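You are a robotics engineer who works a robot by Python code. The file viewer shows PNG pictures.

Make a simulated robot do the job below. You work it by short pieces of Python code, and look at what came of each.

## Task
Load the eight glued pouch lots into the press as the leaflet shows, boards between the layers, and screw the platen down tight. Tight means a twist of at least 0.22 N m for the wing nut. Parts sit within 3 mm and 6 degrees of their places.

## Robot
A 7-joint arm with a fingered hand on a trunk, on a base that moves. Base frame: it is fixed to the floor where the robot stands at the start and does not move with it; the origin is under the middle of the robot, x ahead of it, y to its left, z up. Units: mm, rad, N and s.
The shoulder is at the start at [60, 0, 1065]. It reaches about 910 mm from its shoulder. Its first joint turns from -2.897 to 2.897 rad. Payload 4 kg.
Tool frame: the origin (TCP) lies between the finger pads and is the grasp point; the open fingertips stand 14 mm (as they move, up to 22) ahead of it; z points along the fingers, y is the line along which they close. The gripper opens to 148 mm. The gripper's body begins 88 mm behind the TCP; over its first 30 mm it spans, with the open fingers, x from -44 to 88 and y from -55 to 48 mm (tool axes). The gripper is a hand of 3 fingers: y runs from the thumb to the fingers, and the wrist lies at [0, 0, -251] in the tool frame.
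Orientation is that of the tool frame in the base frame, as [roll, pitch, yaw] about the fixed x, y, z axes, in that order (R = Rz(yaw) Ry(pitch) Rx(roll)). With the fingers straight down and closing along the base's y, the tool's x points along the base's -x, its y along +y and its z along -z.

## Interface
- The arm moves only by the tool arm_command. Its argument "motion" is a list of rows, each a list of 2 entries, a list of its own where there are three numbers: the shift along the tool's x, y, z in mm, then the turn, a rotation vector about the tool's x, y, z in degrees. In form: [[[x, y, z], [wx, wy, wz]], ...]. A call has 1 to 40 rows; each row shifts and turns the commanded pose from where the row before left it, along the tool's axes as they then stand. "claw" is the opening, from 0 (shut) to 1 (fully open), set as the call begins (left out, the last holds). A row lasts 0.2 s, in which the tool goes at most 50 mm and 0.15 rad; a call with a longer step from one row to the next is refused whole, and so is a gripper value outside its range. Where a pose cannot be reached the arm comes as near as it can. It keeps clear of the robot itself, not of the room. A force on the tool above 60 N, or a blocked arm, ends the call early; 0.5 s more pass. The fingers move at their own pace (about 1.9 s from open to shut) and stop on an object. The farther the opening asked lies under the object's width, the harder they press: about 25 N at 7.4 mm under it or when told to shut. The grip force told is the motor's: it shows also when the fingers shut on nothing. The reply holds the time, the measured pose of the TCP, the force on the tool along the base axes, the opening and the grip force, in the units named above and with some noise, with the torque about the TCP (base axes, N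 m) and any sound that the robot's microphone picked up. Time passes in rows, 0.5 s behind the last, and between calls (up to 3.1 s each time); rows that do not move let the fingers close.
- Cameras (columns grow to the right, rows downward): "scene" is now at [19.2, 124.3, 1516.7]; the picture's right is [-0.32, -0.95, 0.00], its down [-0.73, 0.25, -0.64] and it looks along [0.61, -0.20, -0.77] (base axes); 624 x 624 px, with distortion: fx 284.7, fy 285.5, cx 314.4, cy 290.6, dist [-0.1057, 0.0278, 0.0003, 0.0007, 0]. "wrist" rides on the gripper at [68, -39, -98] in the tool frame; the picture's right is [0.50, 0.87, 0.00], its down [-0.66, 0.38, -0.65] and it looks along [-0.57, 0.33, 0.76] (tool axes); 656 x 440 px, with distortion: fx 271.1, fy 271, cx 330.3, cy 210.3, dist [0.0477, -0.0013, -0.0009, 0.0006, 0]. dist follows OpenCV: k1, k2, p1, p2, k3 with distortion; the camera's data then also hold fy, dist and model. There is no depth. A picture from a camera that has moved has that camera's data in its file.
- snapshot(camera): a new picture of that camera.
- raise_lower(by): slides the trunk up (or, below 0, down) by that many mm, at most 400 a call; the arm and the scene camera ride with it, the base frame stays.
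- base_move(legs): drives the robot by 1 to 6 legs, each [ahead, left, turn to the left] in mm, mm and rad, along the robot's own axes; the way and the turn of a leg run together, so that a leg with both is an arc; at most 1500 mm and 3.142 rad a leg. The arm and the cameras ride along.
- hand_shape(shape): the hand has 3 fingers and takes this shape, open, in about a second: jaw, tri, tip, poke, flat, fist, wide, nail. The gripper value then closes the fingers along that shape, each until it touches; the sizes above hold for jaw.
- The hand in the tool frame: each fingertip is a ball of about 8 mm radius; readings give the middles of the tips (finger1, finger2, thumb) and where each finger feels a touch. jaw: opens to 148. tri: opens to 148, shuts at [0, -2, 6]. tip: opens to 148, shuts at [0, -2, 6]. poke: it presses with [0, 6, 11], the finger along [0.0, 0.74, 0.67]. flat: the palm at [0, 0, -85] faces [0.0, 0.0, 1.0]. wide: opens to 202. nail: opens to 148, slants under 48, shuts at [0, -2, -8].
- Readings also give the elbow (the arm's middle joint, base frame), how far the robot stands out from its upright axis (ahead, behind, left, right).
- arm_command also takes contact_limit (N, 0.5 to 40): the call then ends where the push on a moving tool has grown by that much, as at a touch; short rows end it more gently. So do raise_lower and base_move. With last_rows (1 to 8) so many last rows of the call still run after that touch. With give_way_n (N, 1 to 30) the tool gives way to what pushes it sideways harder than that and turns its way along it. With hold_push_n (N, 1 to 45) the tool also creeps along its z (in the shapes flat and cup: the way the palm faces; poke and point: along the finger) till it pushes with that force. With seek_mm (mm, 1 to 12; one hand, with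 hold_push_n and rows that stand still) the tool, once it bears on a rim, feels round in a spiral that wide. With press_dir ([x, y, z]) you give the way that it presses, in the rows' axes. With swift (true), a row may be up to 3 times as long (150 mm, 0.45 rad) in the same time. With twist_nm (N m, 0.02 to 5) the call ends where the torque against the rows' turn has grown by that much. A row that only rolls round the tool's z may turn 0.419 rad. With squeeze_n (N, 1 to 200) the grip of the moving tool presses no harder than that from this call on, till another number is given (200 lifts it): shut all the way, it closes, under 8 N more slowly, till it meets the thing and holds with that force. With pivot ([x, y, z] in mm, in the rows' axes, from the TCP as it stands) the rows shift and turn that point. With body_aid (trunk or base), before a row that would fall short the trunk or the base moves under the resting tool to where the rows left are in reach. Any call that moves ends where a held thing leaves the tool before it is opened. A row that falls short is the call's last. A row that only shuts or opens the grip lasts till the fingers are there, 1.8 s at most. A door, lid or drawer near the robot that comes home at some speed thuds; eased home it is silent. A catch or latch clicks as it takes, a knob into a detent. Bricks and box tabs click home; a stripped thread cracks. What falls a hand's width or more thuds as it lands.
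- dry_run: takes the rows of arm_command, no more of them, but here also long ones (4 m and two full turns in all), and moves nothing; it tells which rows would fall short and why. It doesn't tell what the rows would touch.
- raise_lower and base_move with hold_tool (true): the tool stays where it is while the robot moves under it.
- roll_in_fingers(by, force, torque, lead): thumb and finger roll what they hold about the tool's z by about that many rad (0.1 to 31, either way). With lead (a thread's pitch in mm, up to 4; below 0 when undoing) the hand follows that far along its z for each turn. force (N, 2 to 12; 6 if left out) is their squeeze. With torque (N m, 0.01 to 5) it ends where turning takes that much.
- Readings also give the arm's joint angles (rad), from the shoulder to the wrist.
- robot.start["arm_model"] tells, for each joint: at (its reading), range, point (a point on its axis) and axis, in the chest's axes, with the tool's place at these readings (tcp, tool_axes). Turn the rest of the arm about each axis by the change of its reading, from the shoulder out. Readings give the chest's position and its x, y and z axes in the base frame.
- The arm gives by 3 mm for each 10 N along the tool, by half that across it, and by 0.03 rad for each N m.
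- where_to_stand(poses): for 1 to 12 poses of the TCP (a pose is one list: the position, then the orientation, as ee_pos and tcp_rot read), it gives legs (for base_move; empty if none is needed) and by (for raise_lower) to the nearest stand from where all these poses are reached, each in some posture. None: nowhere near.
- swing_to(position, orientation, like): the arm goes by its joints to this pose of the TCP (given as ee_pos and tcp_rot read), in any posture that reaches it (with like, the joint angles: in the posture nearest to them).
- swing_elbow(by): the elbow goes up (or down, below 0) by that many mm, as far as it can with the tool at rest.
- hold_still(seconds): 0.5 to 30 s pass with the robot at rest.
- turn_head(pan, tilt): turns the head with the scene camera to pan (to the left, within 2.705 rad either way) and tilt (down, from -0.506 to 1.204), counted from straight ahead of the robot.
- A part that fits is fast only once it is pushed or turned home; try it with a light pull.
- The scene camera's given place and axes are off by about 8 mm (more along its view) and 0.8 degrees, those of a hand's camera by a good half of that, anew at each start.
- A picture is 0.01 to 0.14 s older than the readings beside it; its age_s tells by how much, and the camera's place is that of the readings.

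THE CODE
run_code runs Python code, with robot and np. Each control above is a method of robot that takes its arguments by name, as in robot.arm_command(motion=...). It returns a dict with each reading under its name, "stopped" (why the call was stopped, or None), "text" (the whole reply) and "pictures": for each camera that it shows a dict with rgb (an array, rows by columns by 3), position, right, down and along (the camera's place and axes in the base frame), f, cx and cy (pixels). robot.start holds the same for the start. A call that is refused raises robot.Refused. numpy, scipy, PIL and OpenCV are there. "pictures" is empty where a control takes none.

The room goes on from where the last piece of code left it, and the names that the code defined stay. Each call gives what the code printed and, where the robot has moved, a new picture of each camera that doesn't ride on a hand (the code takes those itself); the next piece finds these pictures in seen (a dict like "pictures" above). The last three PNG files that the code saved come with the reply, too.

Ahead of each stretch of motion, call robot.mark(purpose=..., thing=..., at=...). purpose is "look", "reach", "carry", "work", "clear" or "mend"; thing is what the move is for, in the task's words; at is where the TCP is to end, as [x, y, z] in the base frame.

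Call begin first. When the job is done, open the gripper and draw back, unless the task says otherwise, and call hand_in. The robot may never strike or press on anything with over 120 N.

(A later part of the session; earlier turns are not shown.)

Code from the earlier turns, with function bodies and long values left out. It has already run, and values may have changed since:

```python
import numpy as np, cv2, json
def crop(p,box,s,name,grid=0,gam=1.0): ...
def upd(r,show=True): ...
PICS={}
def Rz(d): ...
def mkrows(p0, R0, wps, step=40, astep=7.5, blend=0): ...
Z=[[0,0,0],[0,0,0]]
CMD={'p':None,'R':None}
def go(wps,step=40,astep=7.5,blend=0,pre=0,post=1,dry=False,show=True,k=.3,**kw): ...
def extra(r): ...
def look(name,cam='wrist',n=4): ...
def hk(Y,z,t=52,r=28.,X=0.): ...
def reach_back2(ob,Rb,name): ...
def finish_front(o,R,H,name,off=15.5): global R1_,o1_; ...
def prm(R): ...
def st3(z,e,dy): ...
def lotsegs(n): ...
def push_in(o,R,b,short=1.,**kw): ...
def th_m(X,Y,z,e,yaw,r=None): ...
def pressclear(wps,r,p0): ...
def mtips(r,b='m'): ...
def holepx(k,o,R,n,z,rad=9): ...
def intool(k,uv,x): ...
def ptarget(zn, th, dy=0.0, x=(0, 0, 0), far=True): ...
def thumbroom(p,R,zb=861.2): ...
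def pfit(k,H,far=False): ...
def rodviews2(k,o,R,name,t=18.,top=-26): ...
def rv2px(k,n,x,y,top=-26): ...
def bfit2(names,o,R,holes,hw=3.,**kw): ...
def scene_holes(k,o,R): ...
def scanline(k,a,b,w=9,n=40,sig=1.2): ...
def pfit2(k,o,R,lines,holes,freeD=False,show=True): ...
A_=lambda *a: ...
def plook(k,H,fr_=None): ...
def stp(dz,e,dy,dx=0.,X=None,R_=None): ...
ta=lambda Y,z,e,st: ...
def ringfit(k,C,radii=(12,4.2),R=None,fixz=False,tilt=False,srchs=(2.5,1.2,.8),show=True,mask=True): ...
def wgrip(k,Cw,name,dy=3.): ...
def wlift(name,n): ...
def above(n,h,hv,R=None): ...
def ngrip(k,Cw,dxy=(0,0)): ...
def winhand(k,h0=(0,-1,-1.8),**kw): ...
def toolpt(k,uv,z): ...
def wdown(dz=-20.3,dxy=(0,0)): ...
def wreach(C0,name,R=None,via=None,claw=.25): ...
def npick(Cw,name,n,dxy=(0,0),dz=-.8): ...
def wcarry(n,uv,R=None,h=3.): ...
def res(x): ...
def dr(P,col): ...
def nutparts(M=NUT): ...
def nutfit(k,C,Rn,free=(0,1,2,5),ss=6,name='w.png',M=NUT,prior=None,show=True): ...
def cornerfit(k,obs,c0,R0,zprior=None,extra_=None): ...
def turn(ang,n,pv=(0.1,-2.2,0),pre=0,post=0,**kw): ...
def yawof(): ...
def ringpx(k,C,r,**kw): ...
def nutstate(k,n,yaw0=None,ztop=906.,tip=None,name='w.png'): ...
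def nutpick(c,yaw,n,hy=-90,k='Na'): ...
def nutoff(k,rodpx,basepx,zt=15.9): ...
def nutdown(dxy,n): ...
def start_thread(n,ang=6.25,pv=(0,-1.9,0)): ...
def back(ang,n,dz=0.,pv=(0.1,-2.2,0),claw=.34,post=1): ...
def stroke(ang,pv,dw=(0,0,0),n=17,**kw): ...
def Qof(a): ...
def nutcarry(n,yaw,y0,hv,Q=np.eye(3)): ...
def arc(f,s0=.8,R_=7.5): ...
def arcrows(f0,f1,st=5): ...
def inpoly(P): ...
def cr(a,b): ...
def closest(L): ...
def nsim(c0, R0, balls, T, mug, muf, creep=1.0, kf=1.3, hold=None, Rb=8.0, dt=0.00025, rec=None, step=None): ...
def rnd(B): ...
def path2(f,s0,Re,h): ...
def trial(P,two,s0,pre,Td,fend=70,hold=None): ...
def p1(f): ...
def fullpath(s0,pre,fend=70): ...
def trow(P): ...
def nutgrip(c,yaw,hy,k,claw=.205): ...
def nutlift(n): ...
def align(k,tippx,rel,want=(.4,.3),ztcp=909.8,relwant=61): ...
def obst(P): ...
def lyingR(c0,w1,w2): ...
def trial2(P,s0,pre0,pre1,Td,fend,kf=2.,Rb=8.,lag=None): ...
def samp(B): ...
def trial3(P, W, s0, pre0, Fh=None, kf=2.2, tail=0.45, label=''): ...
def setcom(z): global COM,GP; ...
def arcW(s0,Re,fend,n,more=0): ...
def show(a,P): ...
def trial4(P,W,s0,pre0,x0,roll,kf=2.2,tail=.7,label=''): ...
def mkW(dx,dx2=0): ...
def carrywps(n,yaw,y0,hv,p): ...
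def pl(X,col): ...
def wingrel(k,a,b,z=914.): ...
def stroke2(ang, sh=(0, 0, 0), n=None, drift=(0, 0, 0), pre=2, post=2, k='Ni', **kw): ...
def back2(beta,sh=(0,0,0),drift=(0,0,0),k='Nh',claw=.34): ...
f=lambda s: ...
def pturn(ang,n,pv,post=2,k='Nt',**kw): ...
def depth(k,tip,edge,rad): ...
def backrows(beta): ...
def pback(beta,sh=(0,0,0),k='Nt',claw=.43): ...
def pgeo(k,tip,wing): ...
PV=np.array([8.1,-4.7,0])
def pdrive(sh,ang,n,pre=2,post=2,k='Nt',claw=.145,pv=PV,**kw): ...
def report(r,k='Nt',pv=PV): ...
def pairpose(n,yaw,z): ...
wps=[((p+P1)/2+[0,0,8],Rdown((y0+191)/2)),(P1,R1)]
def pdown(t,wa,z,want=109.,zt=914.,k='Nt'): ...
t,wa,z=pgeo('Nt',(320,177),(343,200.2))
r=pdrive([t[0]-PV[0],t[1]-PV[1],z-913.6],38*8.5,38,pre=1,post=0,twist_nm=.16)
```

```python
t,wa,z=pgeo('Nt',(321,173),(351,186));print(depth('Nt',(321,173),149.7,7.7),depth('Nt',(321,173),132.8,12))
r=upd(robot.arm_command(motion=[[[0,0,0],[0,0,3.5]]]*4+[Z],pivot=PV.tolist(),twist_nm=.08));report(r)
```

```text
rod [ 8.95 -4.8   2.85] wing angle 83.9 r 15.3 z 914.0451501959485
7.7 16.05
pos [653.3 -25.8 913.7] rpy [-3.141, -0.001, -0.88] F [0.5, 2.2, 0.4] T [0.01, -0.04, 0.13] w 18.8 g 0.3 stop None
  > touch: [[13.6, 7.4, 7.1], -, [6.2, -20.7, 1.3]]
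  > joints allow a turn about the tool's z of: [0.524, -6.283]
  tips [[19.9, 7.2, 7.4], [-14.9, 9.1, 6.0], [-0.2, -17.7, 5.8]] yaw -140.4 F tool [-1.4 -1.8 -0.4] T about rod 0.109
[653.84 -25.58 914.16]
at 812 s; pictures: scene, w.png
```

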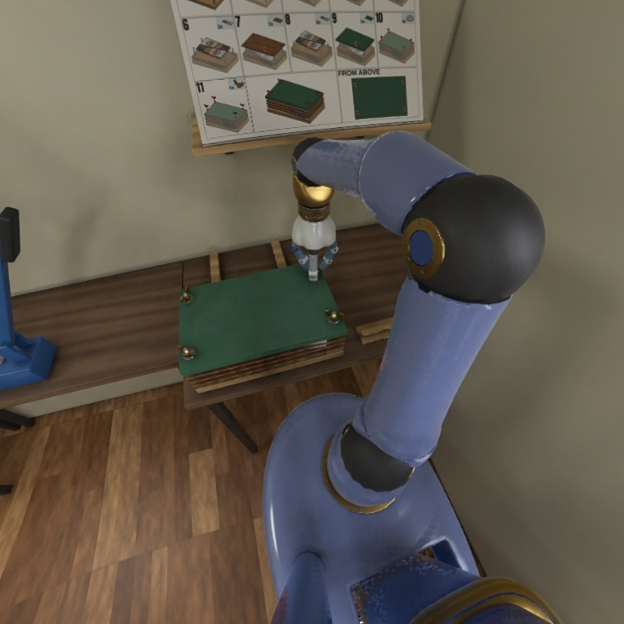

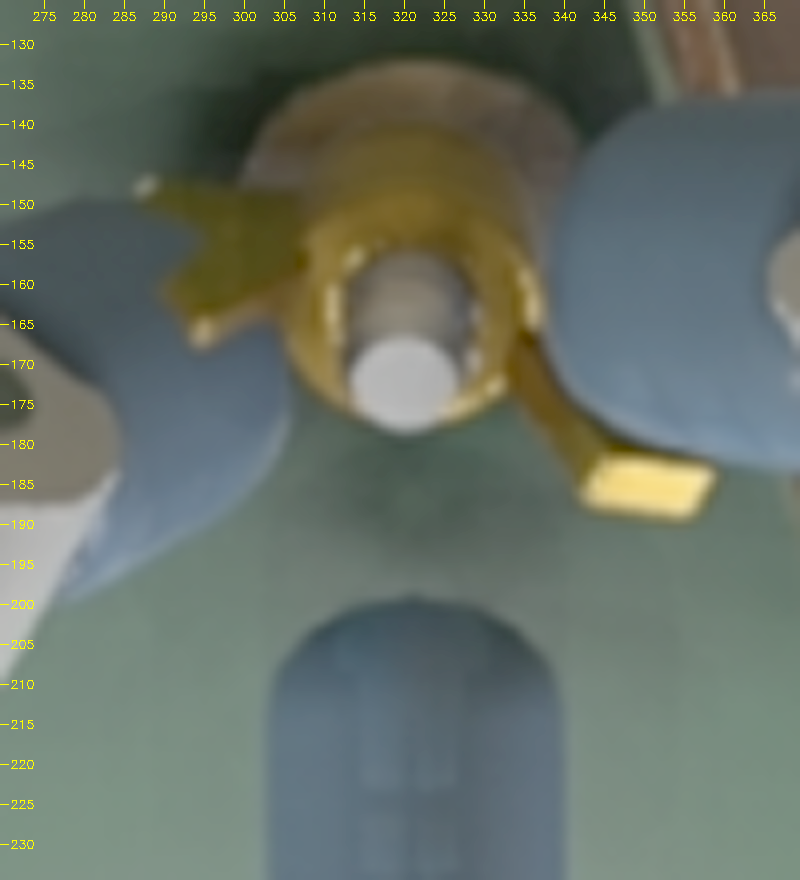

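```python
r=upd(robot.arm_command(motion=[[[0,0,0],[0,0,6.]]]*4+[Z],pivot=PV.tolist(),twist_nm=.08));report(r)
for b in(378,384): print(b,robot.dry_run(motion=backrows(b))['text'][:150])
```

```text
pos [655.6 -21.4 913.3] rpy [-3.138, -0.005, -1.299] F [1.6, 1.4, 0.8] T [-0.03, -0.03, 0.18] w 18.8 g 1.2 stop None
  > touch: [[14.2, 7.9, 7.0], -, [5.6, -20.6, 1.4]]
  > joints allow a turn about the tool's z of: [0.0, -6.283]
  tips [[19.9, 7.2, 7.4], [-14.9, 9.1, 6.0], [-0.2, -17.7, 5.8]] yaw -164.4 F tool [-0.9 -1.9 -0.8] T about rod 0.160
[655.92 -20.58 914.67]
378 every row is in reach
fingertips at the last pose, as now bent (base frame): [[661.0, -43.0, 907.0], [640.0, -15.0, 908.0], [670.0, -13.0, 908.0]]
384 every row is in reach
fingertips at the last pose, as now bent (base frame): [[663.0, -42.0, 907.0], [639.0, -16.0, 908.0], [669.0, -12.0, 908.0]]
at 813 s; pictures: scene, w.png
```

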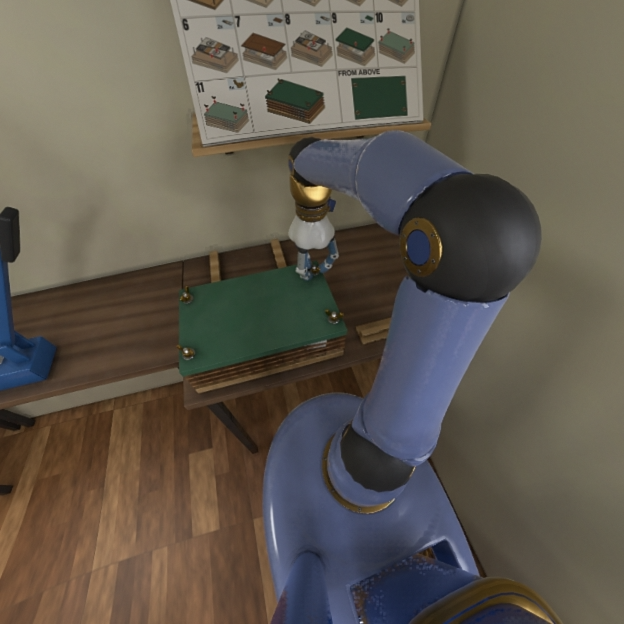

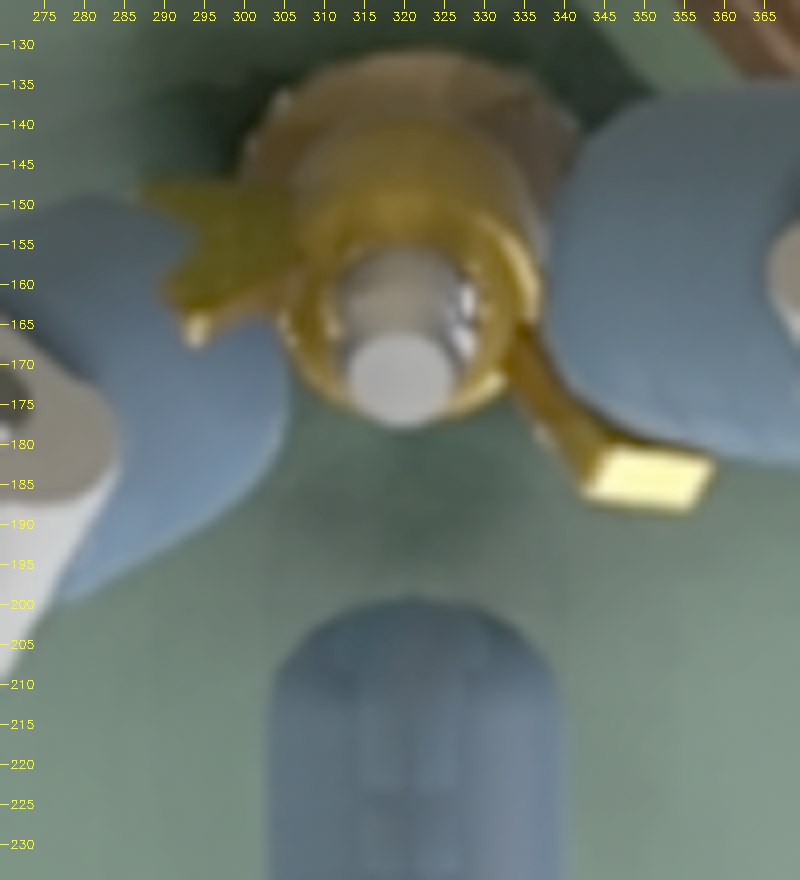

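```python
t,wa,z=pgeo('Nt',(319.6,171.9),(350.6,184.4))
a=-24.;tn=Rz(-a)@np.r_[t[:2],0];sh=tn-PV;print(sh)
r=pback(384,(sh[0],sh[1],0))
```

```text
rod [ 9.2  -5.66  2.78] wing angle 82.3 r 15.5 z 913.9828375193827
[2.6  3.27 0.  ]
pos [654.6 -25.3 914.1] rpy [3.141, -0.004, -0.886] F [0.4, 0.0, 0.2] T [-0.01, -0.02, 0.01] w 63.9 g 0.0 stop None
  > joints allow a turn about the tool's z of: [6.283, -0.175]
[-2.047, -1.126, -1.176, 1.836, -1.026, 1.796, -2.934] -140.8 [[33.6, 20.4, 5.7], [-33.1, 19.4, 6.2], [-0.1, -39.8, 5.6]]
[654.46 -25.24 914.24]
at 818 s; pictures: scene, w.png
```

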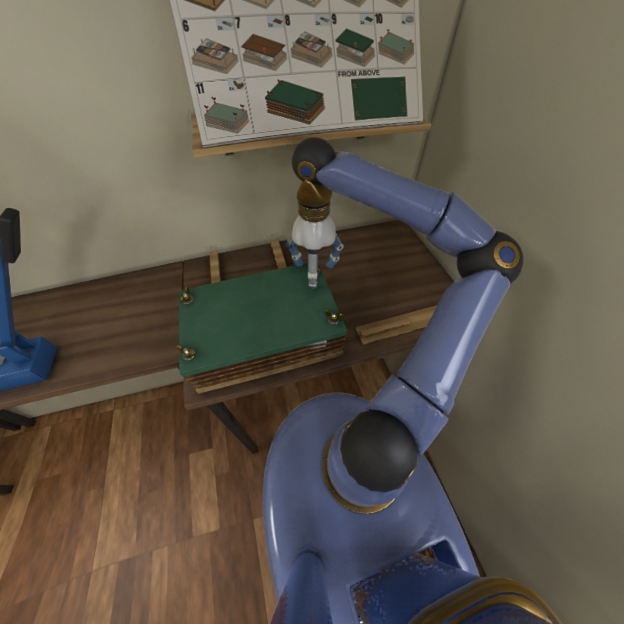

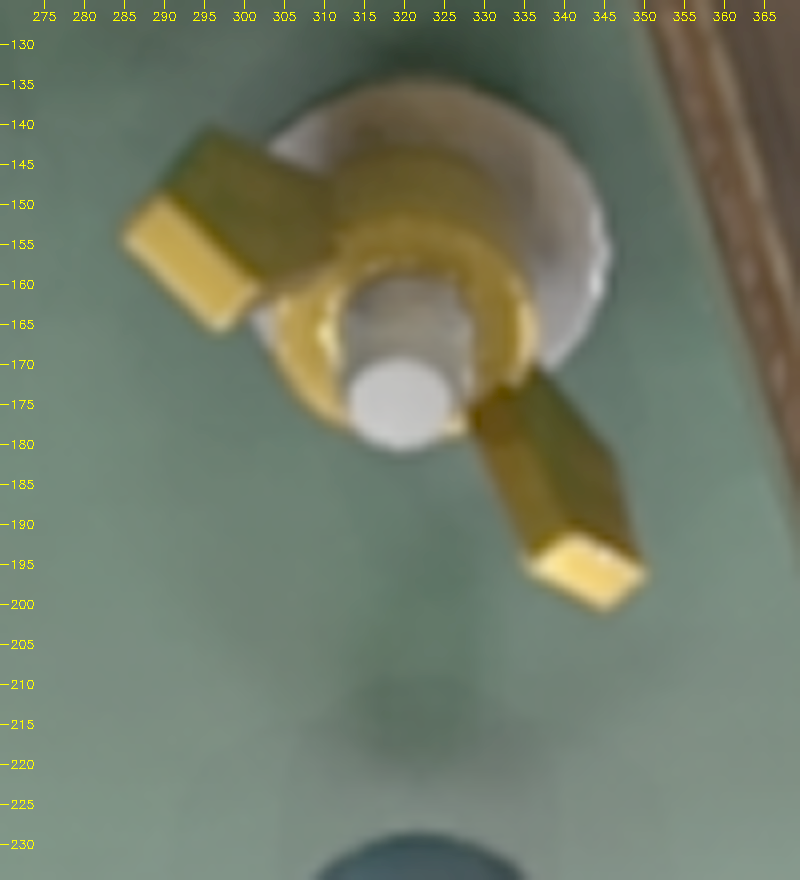

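```python
t,wa,z=pgeo('Nt',(319.4,175),(342.7,196));print(depth('Nt',(319.4,175),151.7,7.7),depth('Nt',(319.4,175),134,12))
PV=np.array([8.2,-4.4,0])
r=pdrive([t[0]-PV[0],t[1]-PV[1],z-913.2],37*7,37,pre=2,post=0,pv=PV,twist_nm=.2)
```

```text
rod [ 7.54 -4.89  2.97] wing angle 105.2 r 15.6 z 914.1693918121289
7.85 17.2
pos [658.1 -20.4 913.2] rpy [3.14, -0.004, -1.506] F [-0.2, -1.7, 1.3] T [-0.06, -0.02, 0.12] w 20.1 g 8.5 stop stopped in row 9: the torque grew by the amount asked; the commanded pose is now the measured one
  > touch: [[13.1, 8.9, 4.5], -, [4.3, -13.5, 1.8]]
  > joints allow a turn about the tool's z of: [6.109, -0.698]
  > stopped in row 9: the torque grew by the amount asked; the commanded pose is now the measured one
  tips [[18.9, 8.3, 5.3], [-6.6, 4.2, 1.2], [0.7, -10.8, 3.6]] q [-2.023, -1.0, -1.267, 1.82, -0.944, 1.688, -2.381] yaw -140.8 -> -176.3 F tool [ 1.7  0.3 -1.3] T about rod 0.130
[658.26 -21.29 913.85]
at 820 s; pictures: scene, w.png
```

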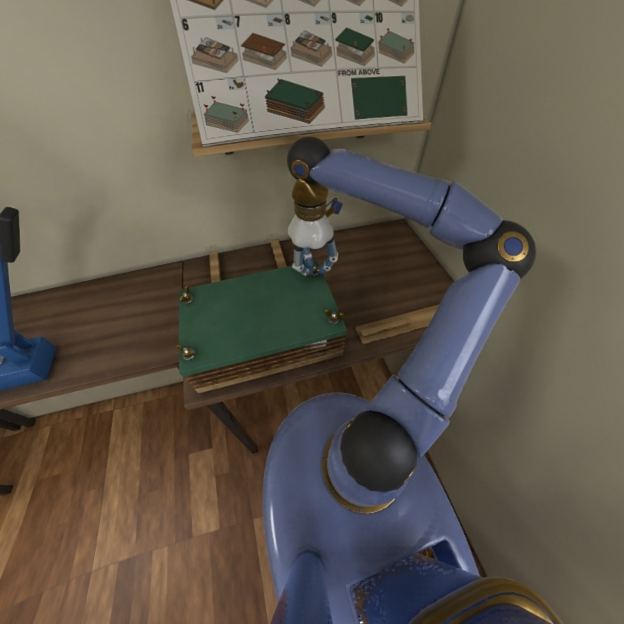

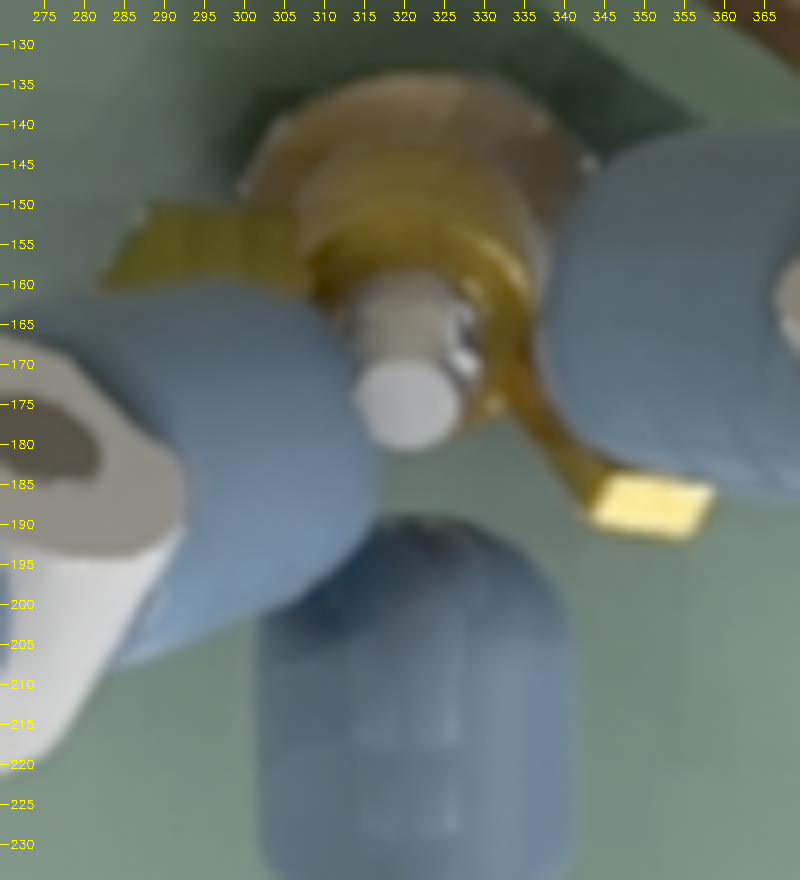

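```python
t,wa,z=pgeo('Nt',(320.5,175.2),(351,187.8));print('wing world',(yawof()+90-wa)%180)
r=upd(robot.arm_command(motion=[[[0,0,0],[0,0,2.2]]]*9+[Z]*2,pivot=PV.tolist(),twist_nm=.2));report(r)
```

```text
rod [ 8.09 -4.58  2.32] wing angle 82.9 r 15.4 z 913.5241983332622
wing world 10.769499515125347
pos [660.3 -19.  912.9] rpy [-3.139, -0.002, -1.855] F [-0.1, 3.5, 1.4] T [-0.04, -0.04, 0.14] w 20.9 g 1.9 stop None
  > mean force: [0.89, 2.6, 1.48]
  > touch: [[13.8, 7.7, 5.3], -, [5.0, -15.7, 1.0]]
  > joints allow a turn about the tool's z of: [5.76, -1.047]
  tips [[19.8, 7.3, 5.5], [-13.3, 7.0, 3.4], [0.0, -12.7, 4.5]] yaw 163.7 F tool [-2.7 -0.1 -1.5] T about rod 0.126
[660.65 -18.63 913.42]
at 823 s; pictures: scene, w.png
```

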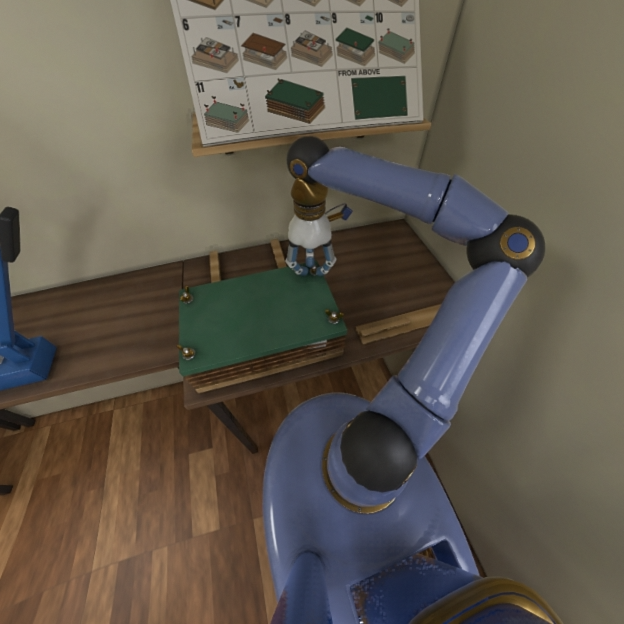

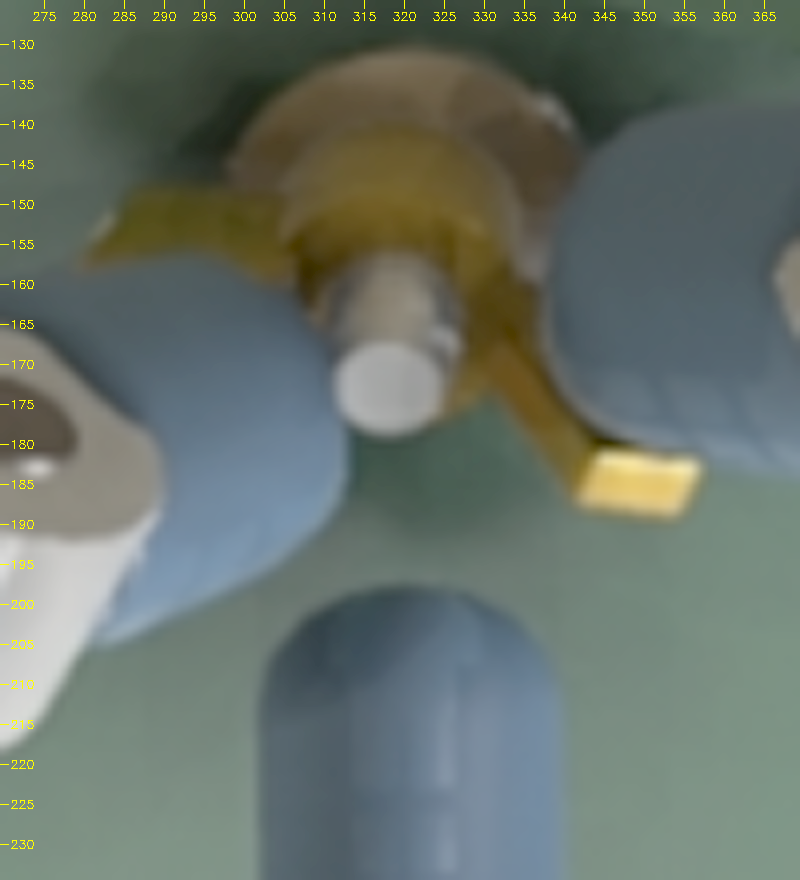

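```python
t,wa,z=pgeo('Nt',(318,173.2),(349.3,184.8));print('wing world',(yawof()+90-wa)%180)
r=upd(robot.arm_command(motion=[[[0,0,0],[0,0,5.]]]*39+[Z],pivot=PV.tolist(),twist_nm=.1));report(r)
```

```text
rod [ 8.7  -6.2   1.96] wing angle 80.4 r 15.4 z 913.1581272661529
wing world 173.3219765543991
pos [665.1 -17.9 914.1] rpy [-3.14, -0.005, -2.22] F [0.2, 0.6, 0.8] T [-0.03, -0.03, 0.05] w 21.7 g 2.3 stop stopped in row 6: the torque grew by the amount asked; the commanded pose is now the measured one
  > touch: [[13.9, 8.7, 5.0], -, [6.4, -17.6, 0.1]]
  > joints allow a turn about the tool's z of: [5.411, -1.396]
  > stopped in row 6: the torque grew by the amount asked; the commanded pose is now the measured one
  tips [[20.5, 7.5, 6.0], [-14.6, 7.8, 5.3], [0.1, -13.1, 4.8]] yaw 142.8 F tool [-0.6  0.2 -0.8] T about rod 0.049
[664.72 -18.61 913.5 ]
at 825 s; pictures: scene, w.png
```

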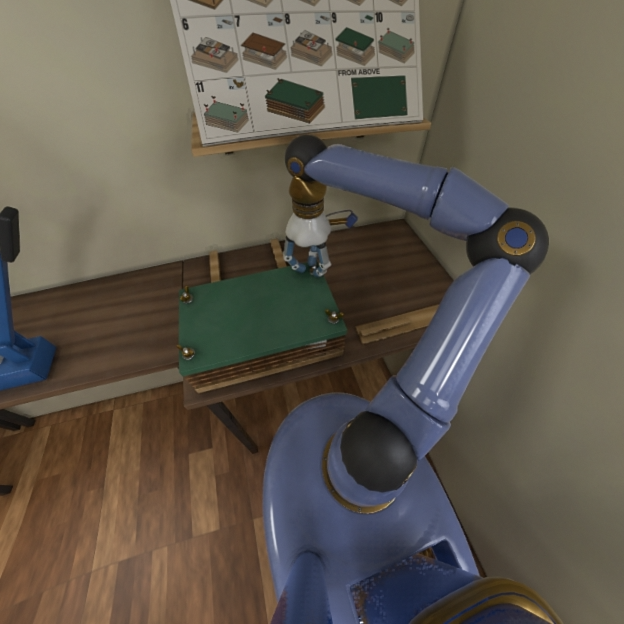

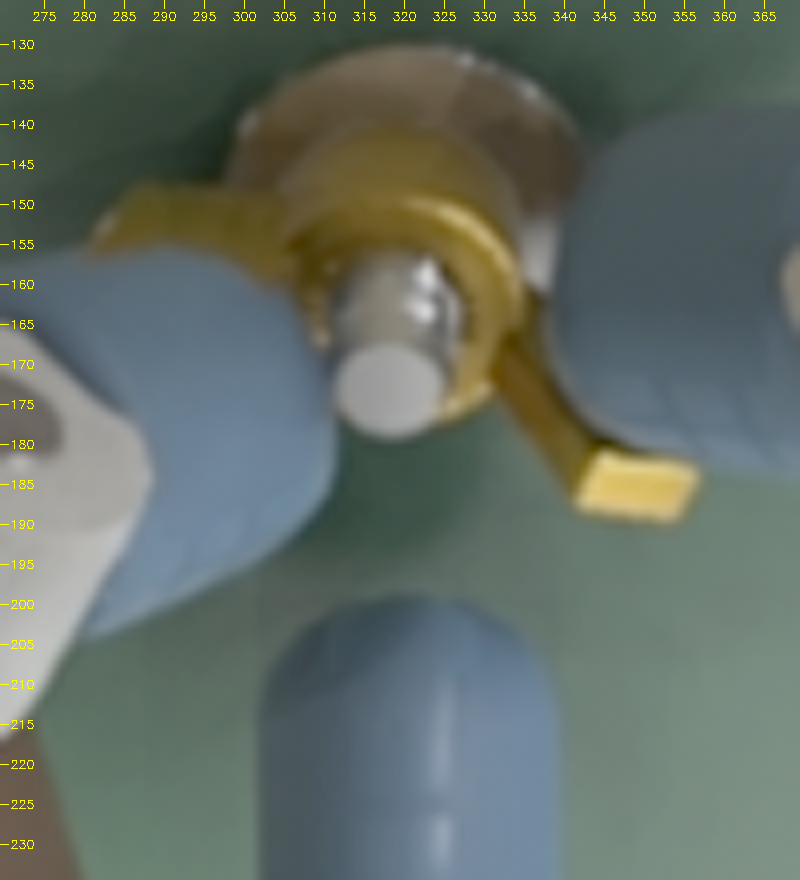

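```python
t,wa,z=pgeo('Nt',(318.2,173.2),(349,185.2));print('wing world',(yawof()+90-wa)%180)
r=upd(robot.arm_command(motion=[[[0,-.8,0],[0,0,3.3]]]+[[[0,0,0],[0,0,3.3]]]*38+[Z],pivot=[8.5,-5,0],claw=0,squeeze_n=8,twist_nm=.21));report(r)
```

```text
rod [ 8.37 -5.94  2.6 ] wing angle 81.5 r 15.3 z 913.799375338906
wing world 151.3090192958648
pos [668.1 -19.6 913.5] rpy [3.141, -0.009, -2.413] F [1.2, 0.0, 1.7] T [-0.07, 0.06, 0.21] w 19.1 g 7.5 stop stopped in row 5: the torque grew by the amount asked; the commanded pose is now the measured one
  > touch: [[16.0, 7.6, 6.9], -, [4.6, -14.5, -0.1]]
  > joints allow a turn about the tool's z of: [5.236, -1.571]
  > stopped in row 5: the torque grew by the amount asked; the commanded pose is now the measured one
  tips [[21.2, 5.5, 6.0], [-4.7, 4.1, 1.3], [0.0, -9.4, 2.0]] yaw 131.7 F tool [-0.9 -0.8 -1.7] T about rod 0.199
[667.69 -19.78 914.21]
at 827 s; pictures: scene, w.png
```

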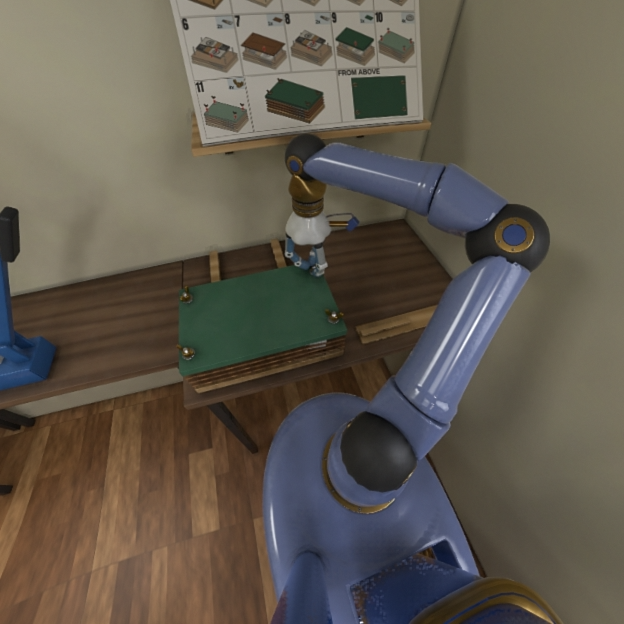

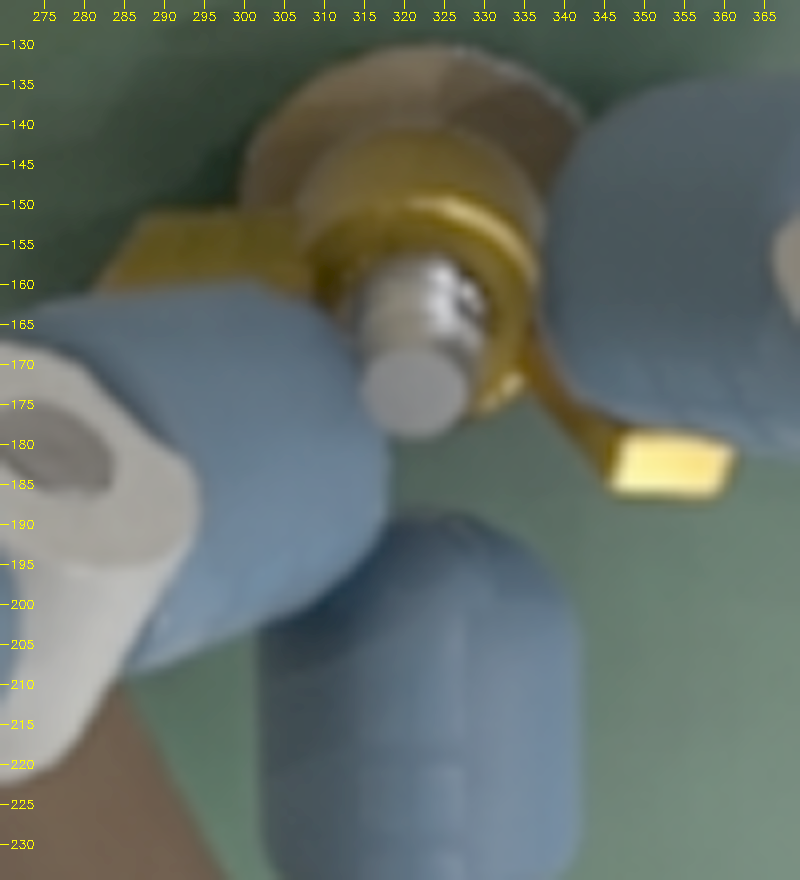

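```python
t,wa,z=pgeo('Nt',(321.4,173.4),(353.4,182.5));print('wing world',(yawof()+90-wa)%180)
r=upd(robot.arm_command(motion=[[[0,0,0],[0,0,1.7]]]*3+[Z]*2,pivot=[8.8,-4.7,0],twist_nm=.22));report(r)
```

```text
rod [ 8.96 -4.59  2.65] wing angle 75.1 r 15.3 z 913.853664715575
wing world 146.63337032099693
pos [669.7 -20.1 914.1] rpy [3.141, -0.011, -2.498] F [1.3, -0.3, 1.7] T [-0.06, 0.03, 0.26] w 18.5 g 8.0 stop None
  > mean force: [1.55, -0.2, 1.02]
  > touch: [[16.5, 7.5, 6.1], -, [5.2, -14.6, 0.5]]
  > joints allow a turn about the tool's z of: [5.061, -1.745]
  tips [[22.3, 6.1, 5.8], [-4.7, 4.1, 1.3], [0.2, -10.0, 2.4]] yaw 126.9 F tool [-1.1 -1.1 -1. ] T about rod 0.246
[668.13 -18.97 913.45]
at 828 s; pictures: scene, w.png
```

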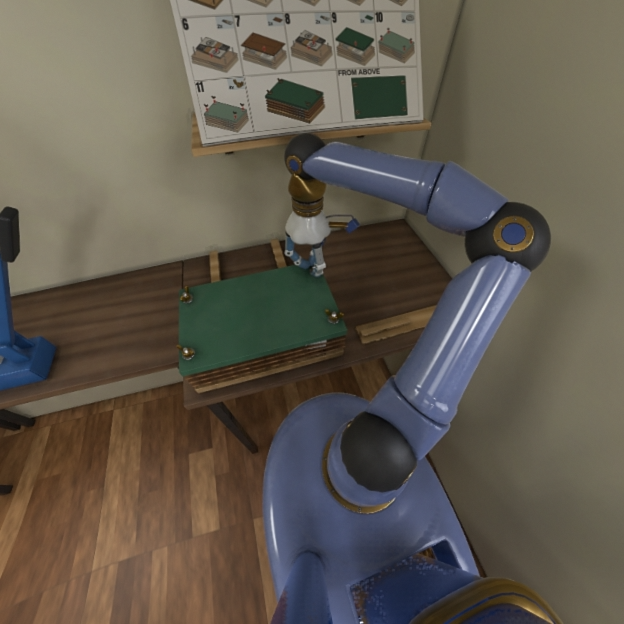

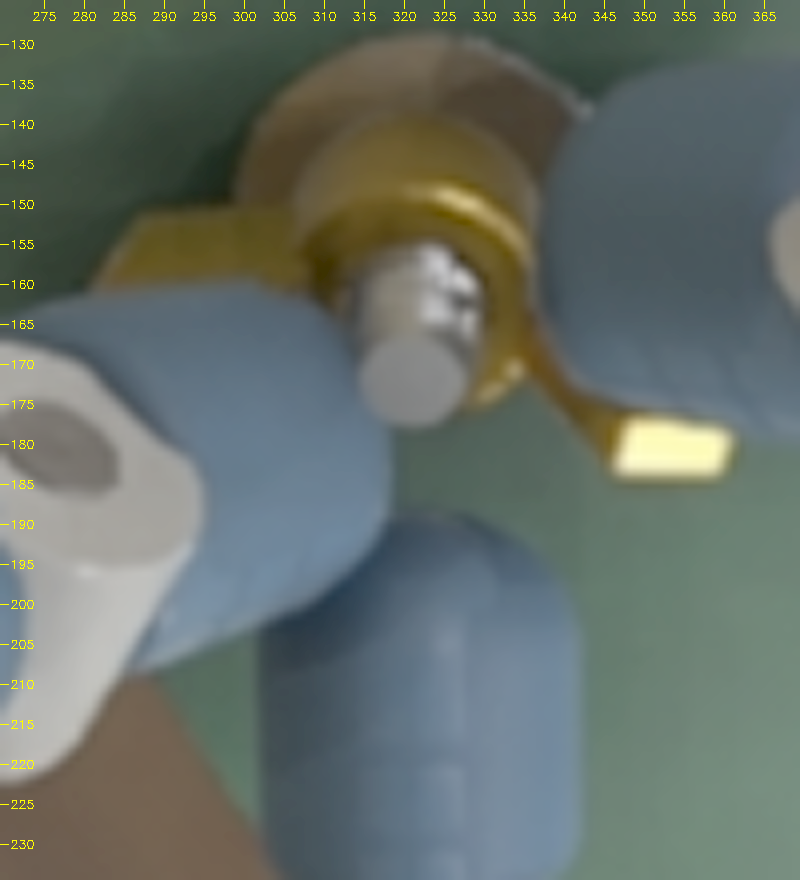

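```python
t,wa,z=pgeo('Nt',(321,172.3),(353.6,180.5));print('wing world',(yawof()+90-wa)%180)
r=upd(robot.arm_command(motion=[[[0,0,0],[0,0,2.]]]*3+[Z]*2,pivot=[9,-4.7,0],squeeze_n=10,twist_nm=.17));report(r)
```

```text
rod [ 9.44 -5.05  2.58] wing angle 73.0 r 15.4 z 913.7774088224971
wing world 143.91880199156975
pos [669.8 -20.4 913.6] rpy [-3.141, -0.013, -2.607] F [5.3, -0.1, 1.4] T [-0.11, 0.01, 0.39] w 17.3 g 10.0 stop None
  > mean force: [2.76, -0.76, 2.7]
  > touch: [[16.0, 6.9, 5.2], -, [5.1, -13.0, 2.1]]
  > joints allow a turn about the tool's z of: [5.061, -1.745]
  tips [[20.5, 6.2, 6.2], [-4.9, 2.3, 0.2], [0.4, -8.8, 3.1]] yaw 120.6 F tool [-2.  -2.1 -2.7] T about rod 0.364
[669.61 -20.56 913.15]
at 829 s; pictures: scene, w.png
```

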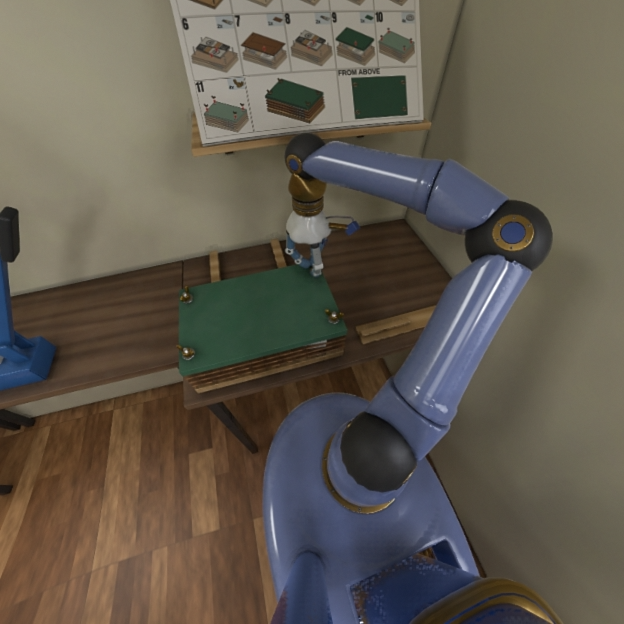

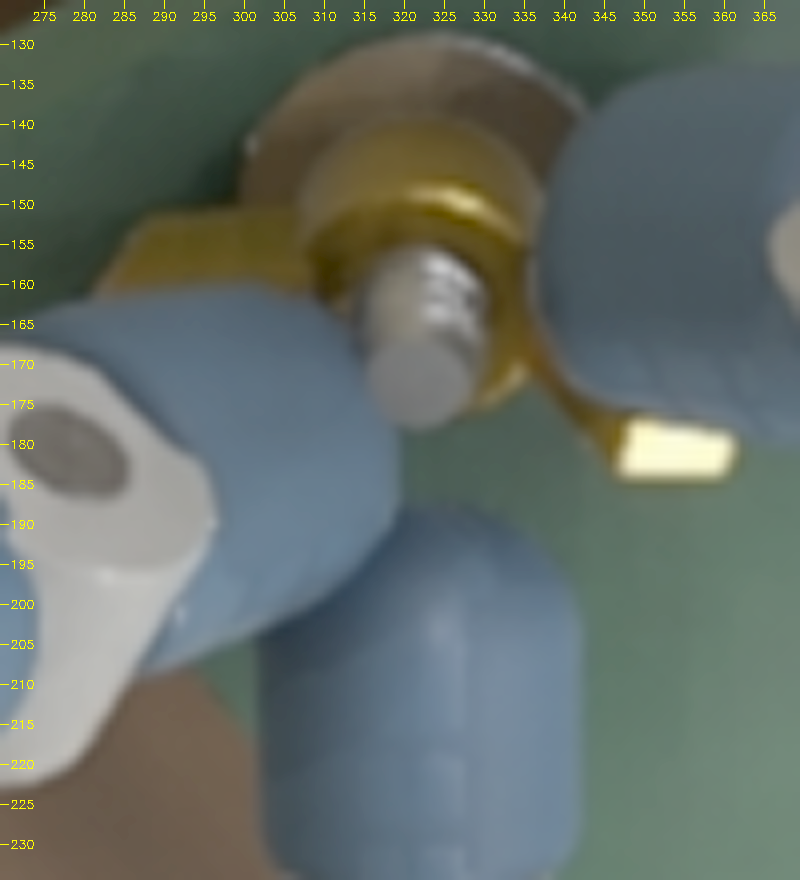

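```python
t,wa,z=pgeo('Nt',(321.8,172.6),(354.2,180.6));print('wing world',(yawof()+90-wa)%180,depth('Nt',(321.8,172.6),148.2,7.7))
r=upd(robot.arm_command(motion=[Z]*4,claw=.145));report(r)
```

```text
rod [ 9.71 -4.78  2.18] wing angle 72.6 r 15.2 z 913.3762669423286
wing world 137.95692021924046 8.65
pos [670.9 -18.8 913.8] rpy [-3.141, -0.012, -2.603] F [0.5, 2.3, -0.4] T [-0.05, 0.05, 0.06] w 21.2 g 0.0 stop None
  > mean force: [1.07, 1.15, 0.33]
  > touch: [[17.9, 8.3, 6.2], -, [6.1, -17.1, -1.2]]
  > joints allow a turn about the tool's z of: [5.061, -1.745]
  tips [[23.6, 5.4, 6.0], [-5.5, 4.9, -0.7], [-0.8, -10.2, 1.8]] yaw 120.9 F tool [-1.5  0.4 -0.3] T about rod 0.056
[669.75 -20.01 912.93]
at 831 s; pictures: scene, w.png
```

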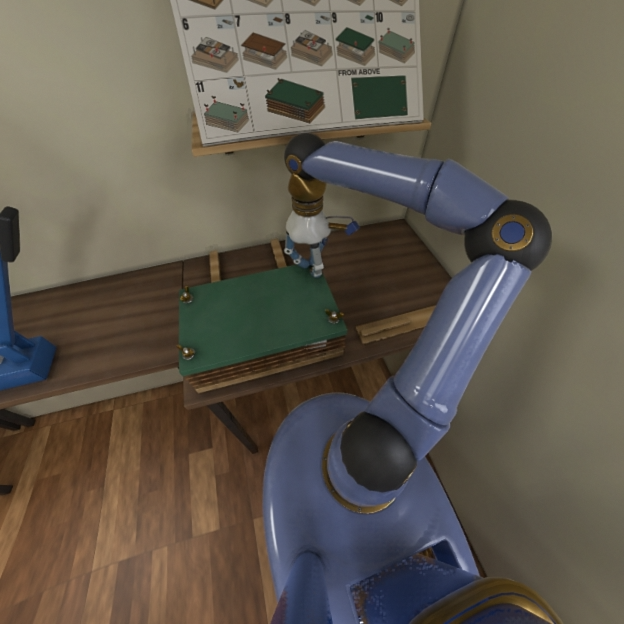

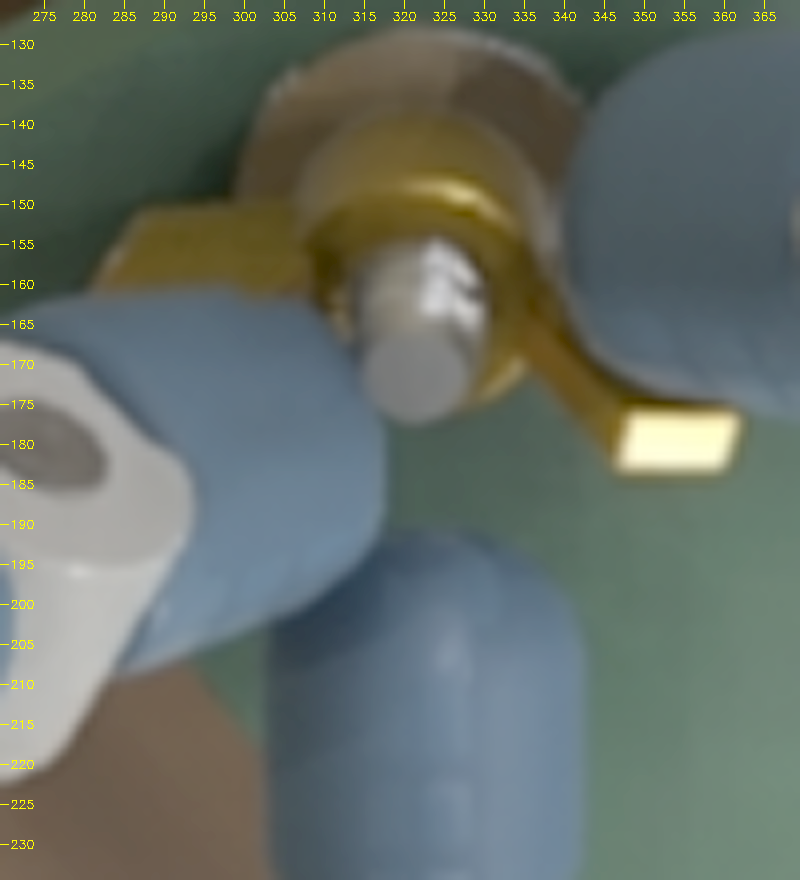

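```python
t,wa,z=pgeo('Nt',(321.4,171.7),(354.3,179.6));print('wing world',(yawof()+90-wa)%180)
r=upd(robot.arm_command(motion=[Z]*2+[[[0,0,0],[0,0,1.5]]]*2+[Z]*2,pivot=[9.5,-4.8,0],claw=0,squeeze_n=11,twist_nm=.38));report(r)
```

```text
rod [10.06 -5.17  2.16] wing angle 72.2 r 15.4 z 913.3642332597996
wing world 138.65705584912044
pos [672.3 -21.4 913.8] rpy [-3.133, -0.001, -2.658] F [5.9, -1.7, 2.4] T [-0.13, -0.1, 0.27] w 7.1 g 11.1 stop None
  > mean force: [5.47, -0.86, 2.86]
  > touch: [[16.4, 8.4, 6.1], -, [4.1, -8.4, 6.6]]
  > joints allow a turn about the tool's z of: [4.887, -1.92]
  tips [[21.4, 7.2, 6.0], [-2.7, 4.1, 3.9], [0.8, -7.7, 5.2]] yaw 117.7 F tool [-4.4 -3.3 -2.8] T about rod 0.222
[672.01 -21.08 913.43]
at 832 s; pictures: scene, w.png
```

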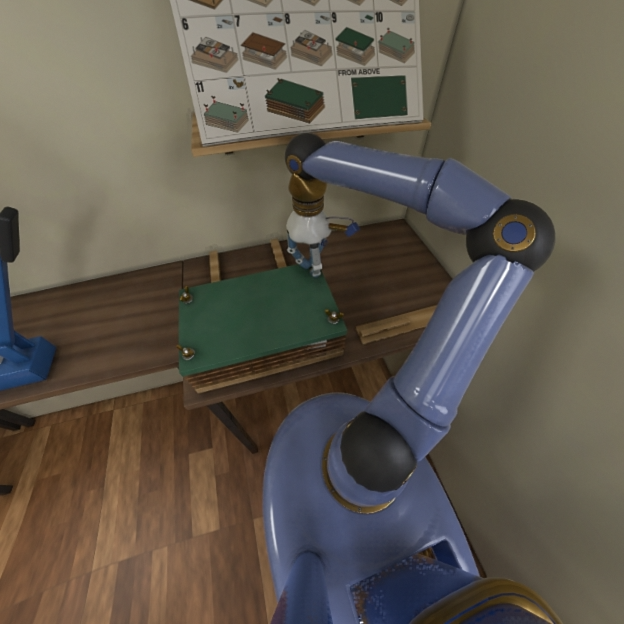

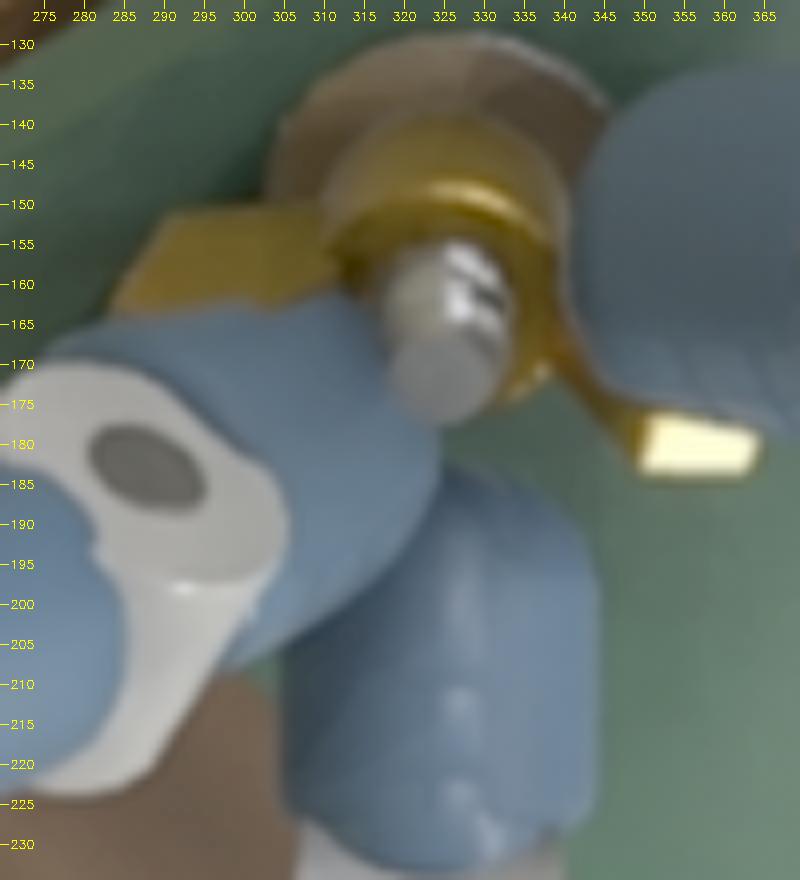

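```python
t,wa,z=pgeo('Nt',(324.8,172),(356.8,180));print('wing world',(yawof()+90-wa)%180)
r=upd(robot.arm_command(motion=[[[0,0,0],[0,0,-6.]],[[0,0,0],[0,0,-7.]],[[0,0,1.5],[0,0,-5.]],[[0,0,2.],[0,0,0]],Z],pivot=[9,-4.6,0],claw=.26));report(r)
```

```text
rod [10.53 -3.66  2.42] wing angle 72.8 r 15.0 z 913.6171103969193
wing world 134.91340183897512
pos [669.  -19.  909.8] rpy [3.139, -0.006, -2.354] F [0.0, -1.0, 0.2] T [-0.03, 0.0, -0.02] w 38.5 g 0.0 stop None
  > joints allow a turn about the tool's z of: [5.236, -1.571]
  tips [[24.0, 13.8, 6.1], [-23.5, 13.0, 5.3], [-0.1, -27.1, 6.0]] yaw 135.1 F tool [ 0.7 -0.7 -0.2] T about rod -0.022
[668.07 -19.29 909.63]
at 834 s; pictures: scene, w.png
```

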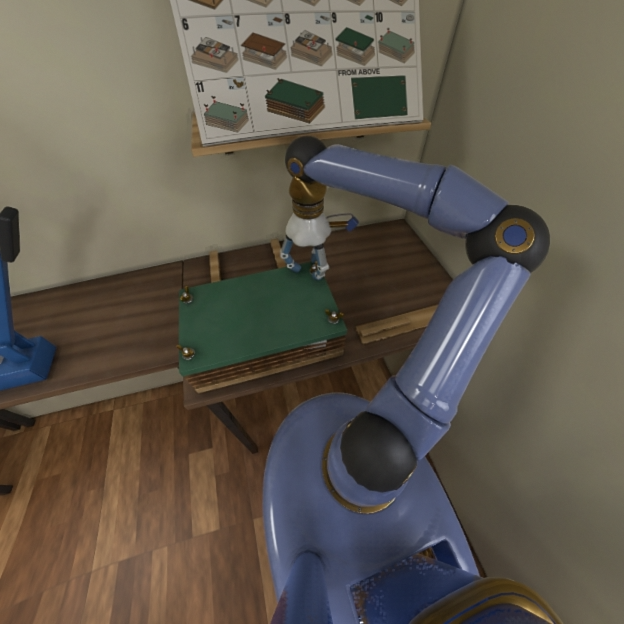

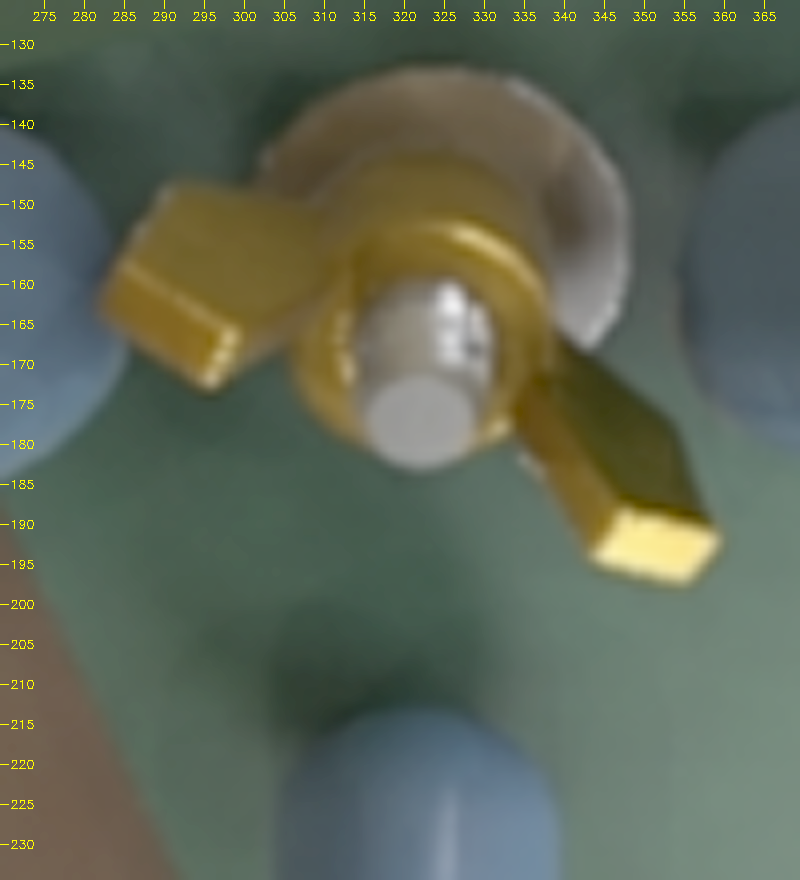

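```python
t,wa,z=pgeo('Nt',(322,177.3),(351.5,193));print('wing world',(yawof()+90-wa)%180)
PV=np.array([8.2,-4.4,0])
r=upd(robot.arm_command(motion=[[[float(t[0]-PV[0]),float(t[1]-PV[1]),0],[0,0,0]],Z]+[[[0,0,0],[0,0,1.8]]]*8+[Z]*2,pivot=PV.tolist(),claw=0,squeeze_n=11,twist_nm=.36));report(r,pv=PV)
```

```text
rod [ 9.72 -4.59 -1.49] wing angle 89.5 r 15.4 z 909.7137962991335
wing world 135.60069993157438
pos [671.2 -22.1 908.7] rpy [-3.14, -0.009, -2.595] F [6.0, -1.5, -0.1] T [0.01, -0.02, 0.21] w 13.3 g 10.3 stop None
  > mean force: [6.67, -1.37, -0.42]
  > touch: [[14.7, 10.2, 5.1], [3.8, -2.0, 5.1], [4.2, -11.5, 2.0]]
  > joints allow a turn about the tool's z of: [5.061, -1.745]
  tips [[19.8, 9.5, 5.1], [-1.0, 0.2, 1.7], [-0.7, -12.3, 4.9]] yaw 121.3 F tool [-5.  -4.6  0.4] T about rod 0.150
[670.61 -20.52 909.55]
at 837 s; pictures: scene, w.png
```

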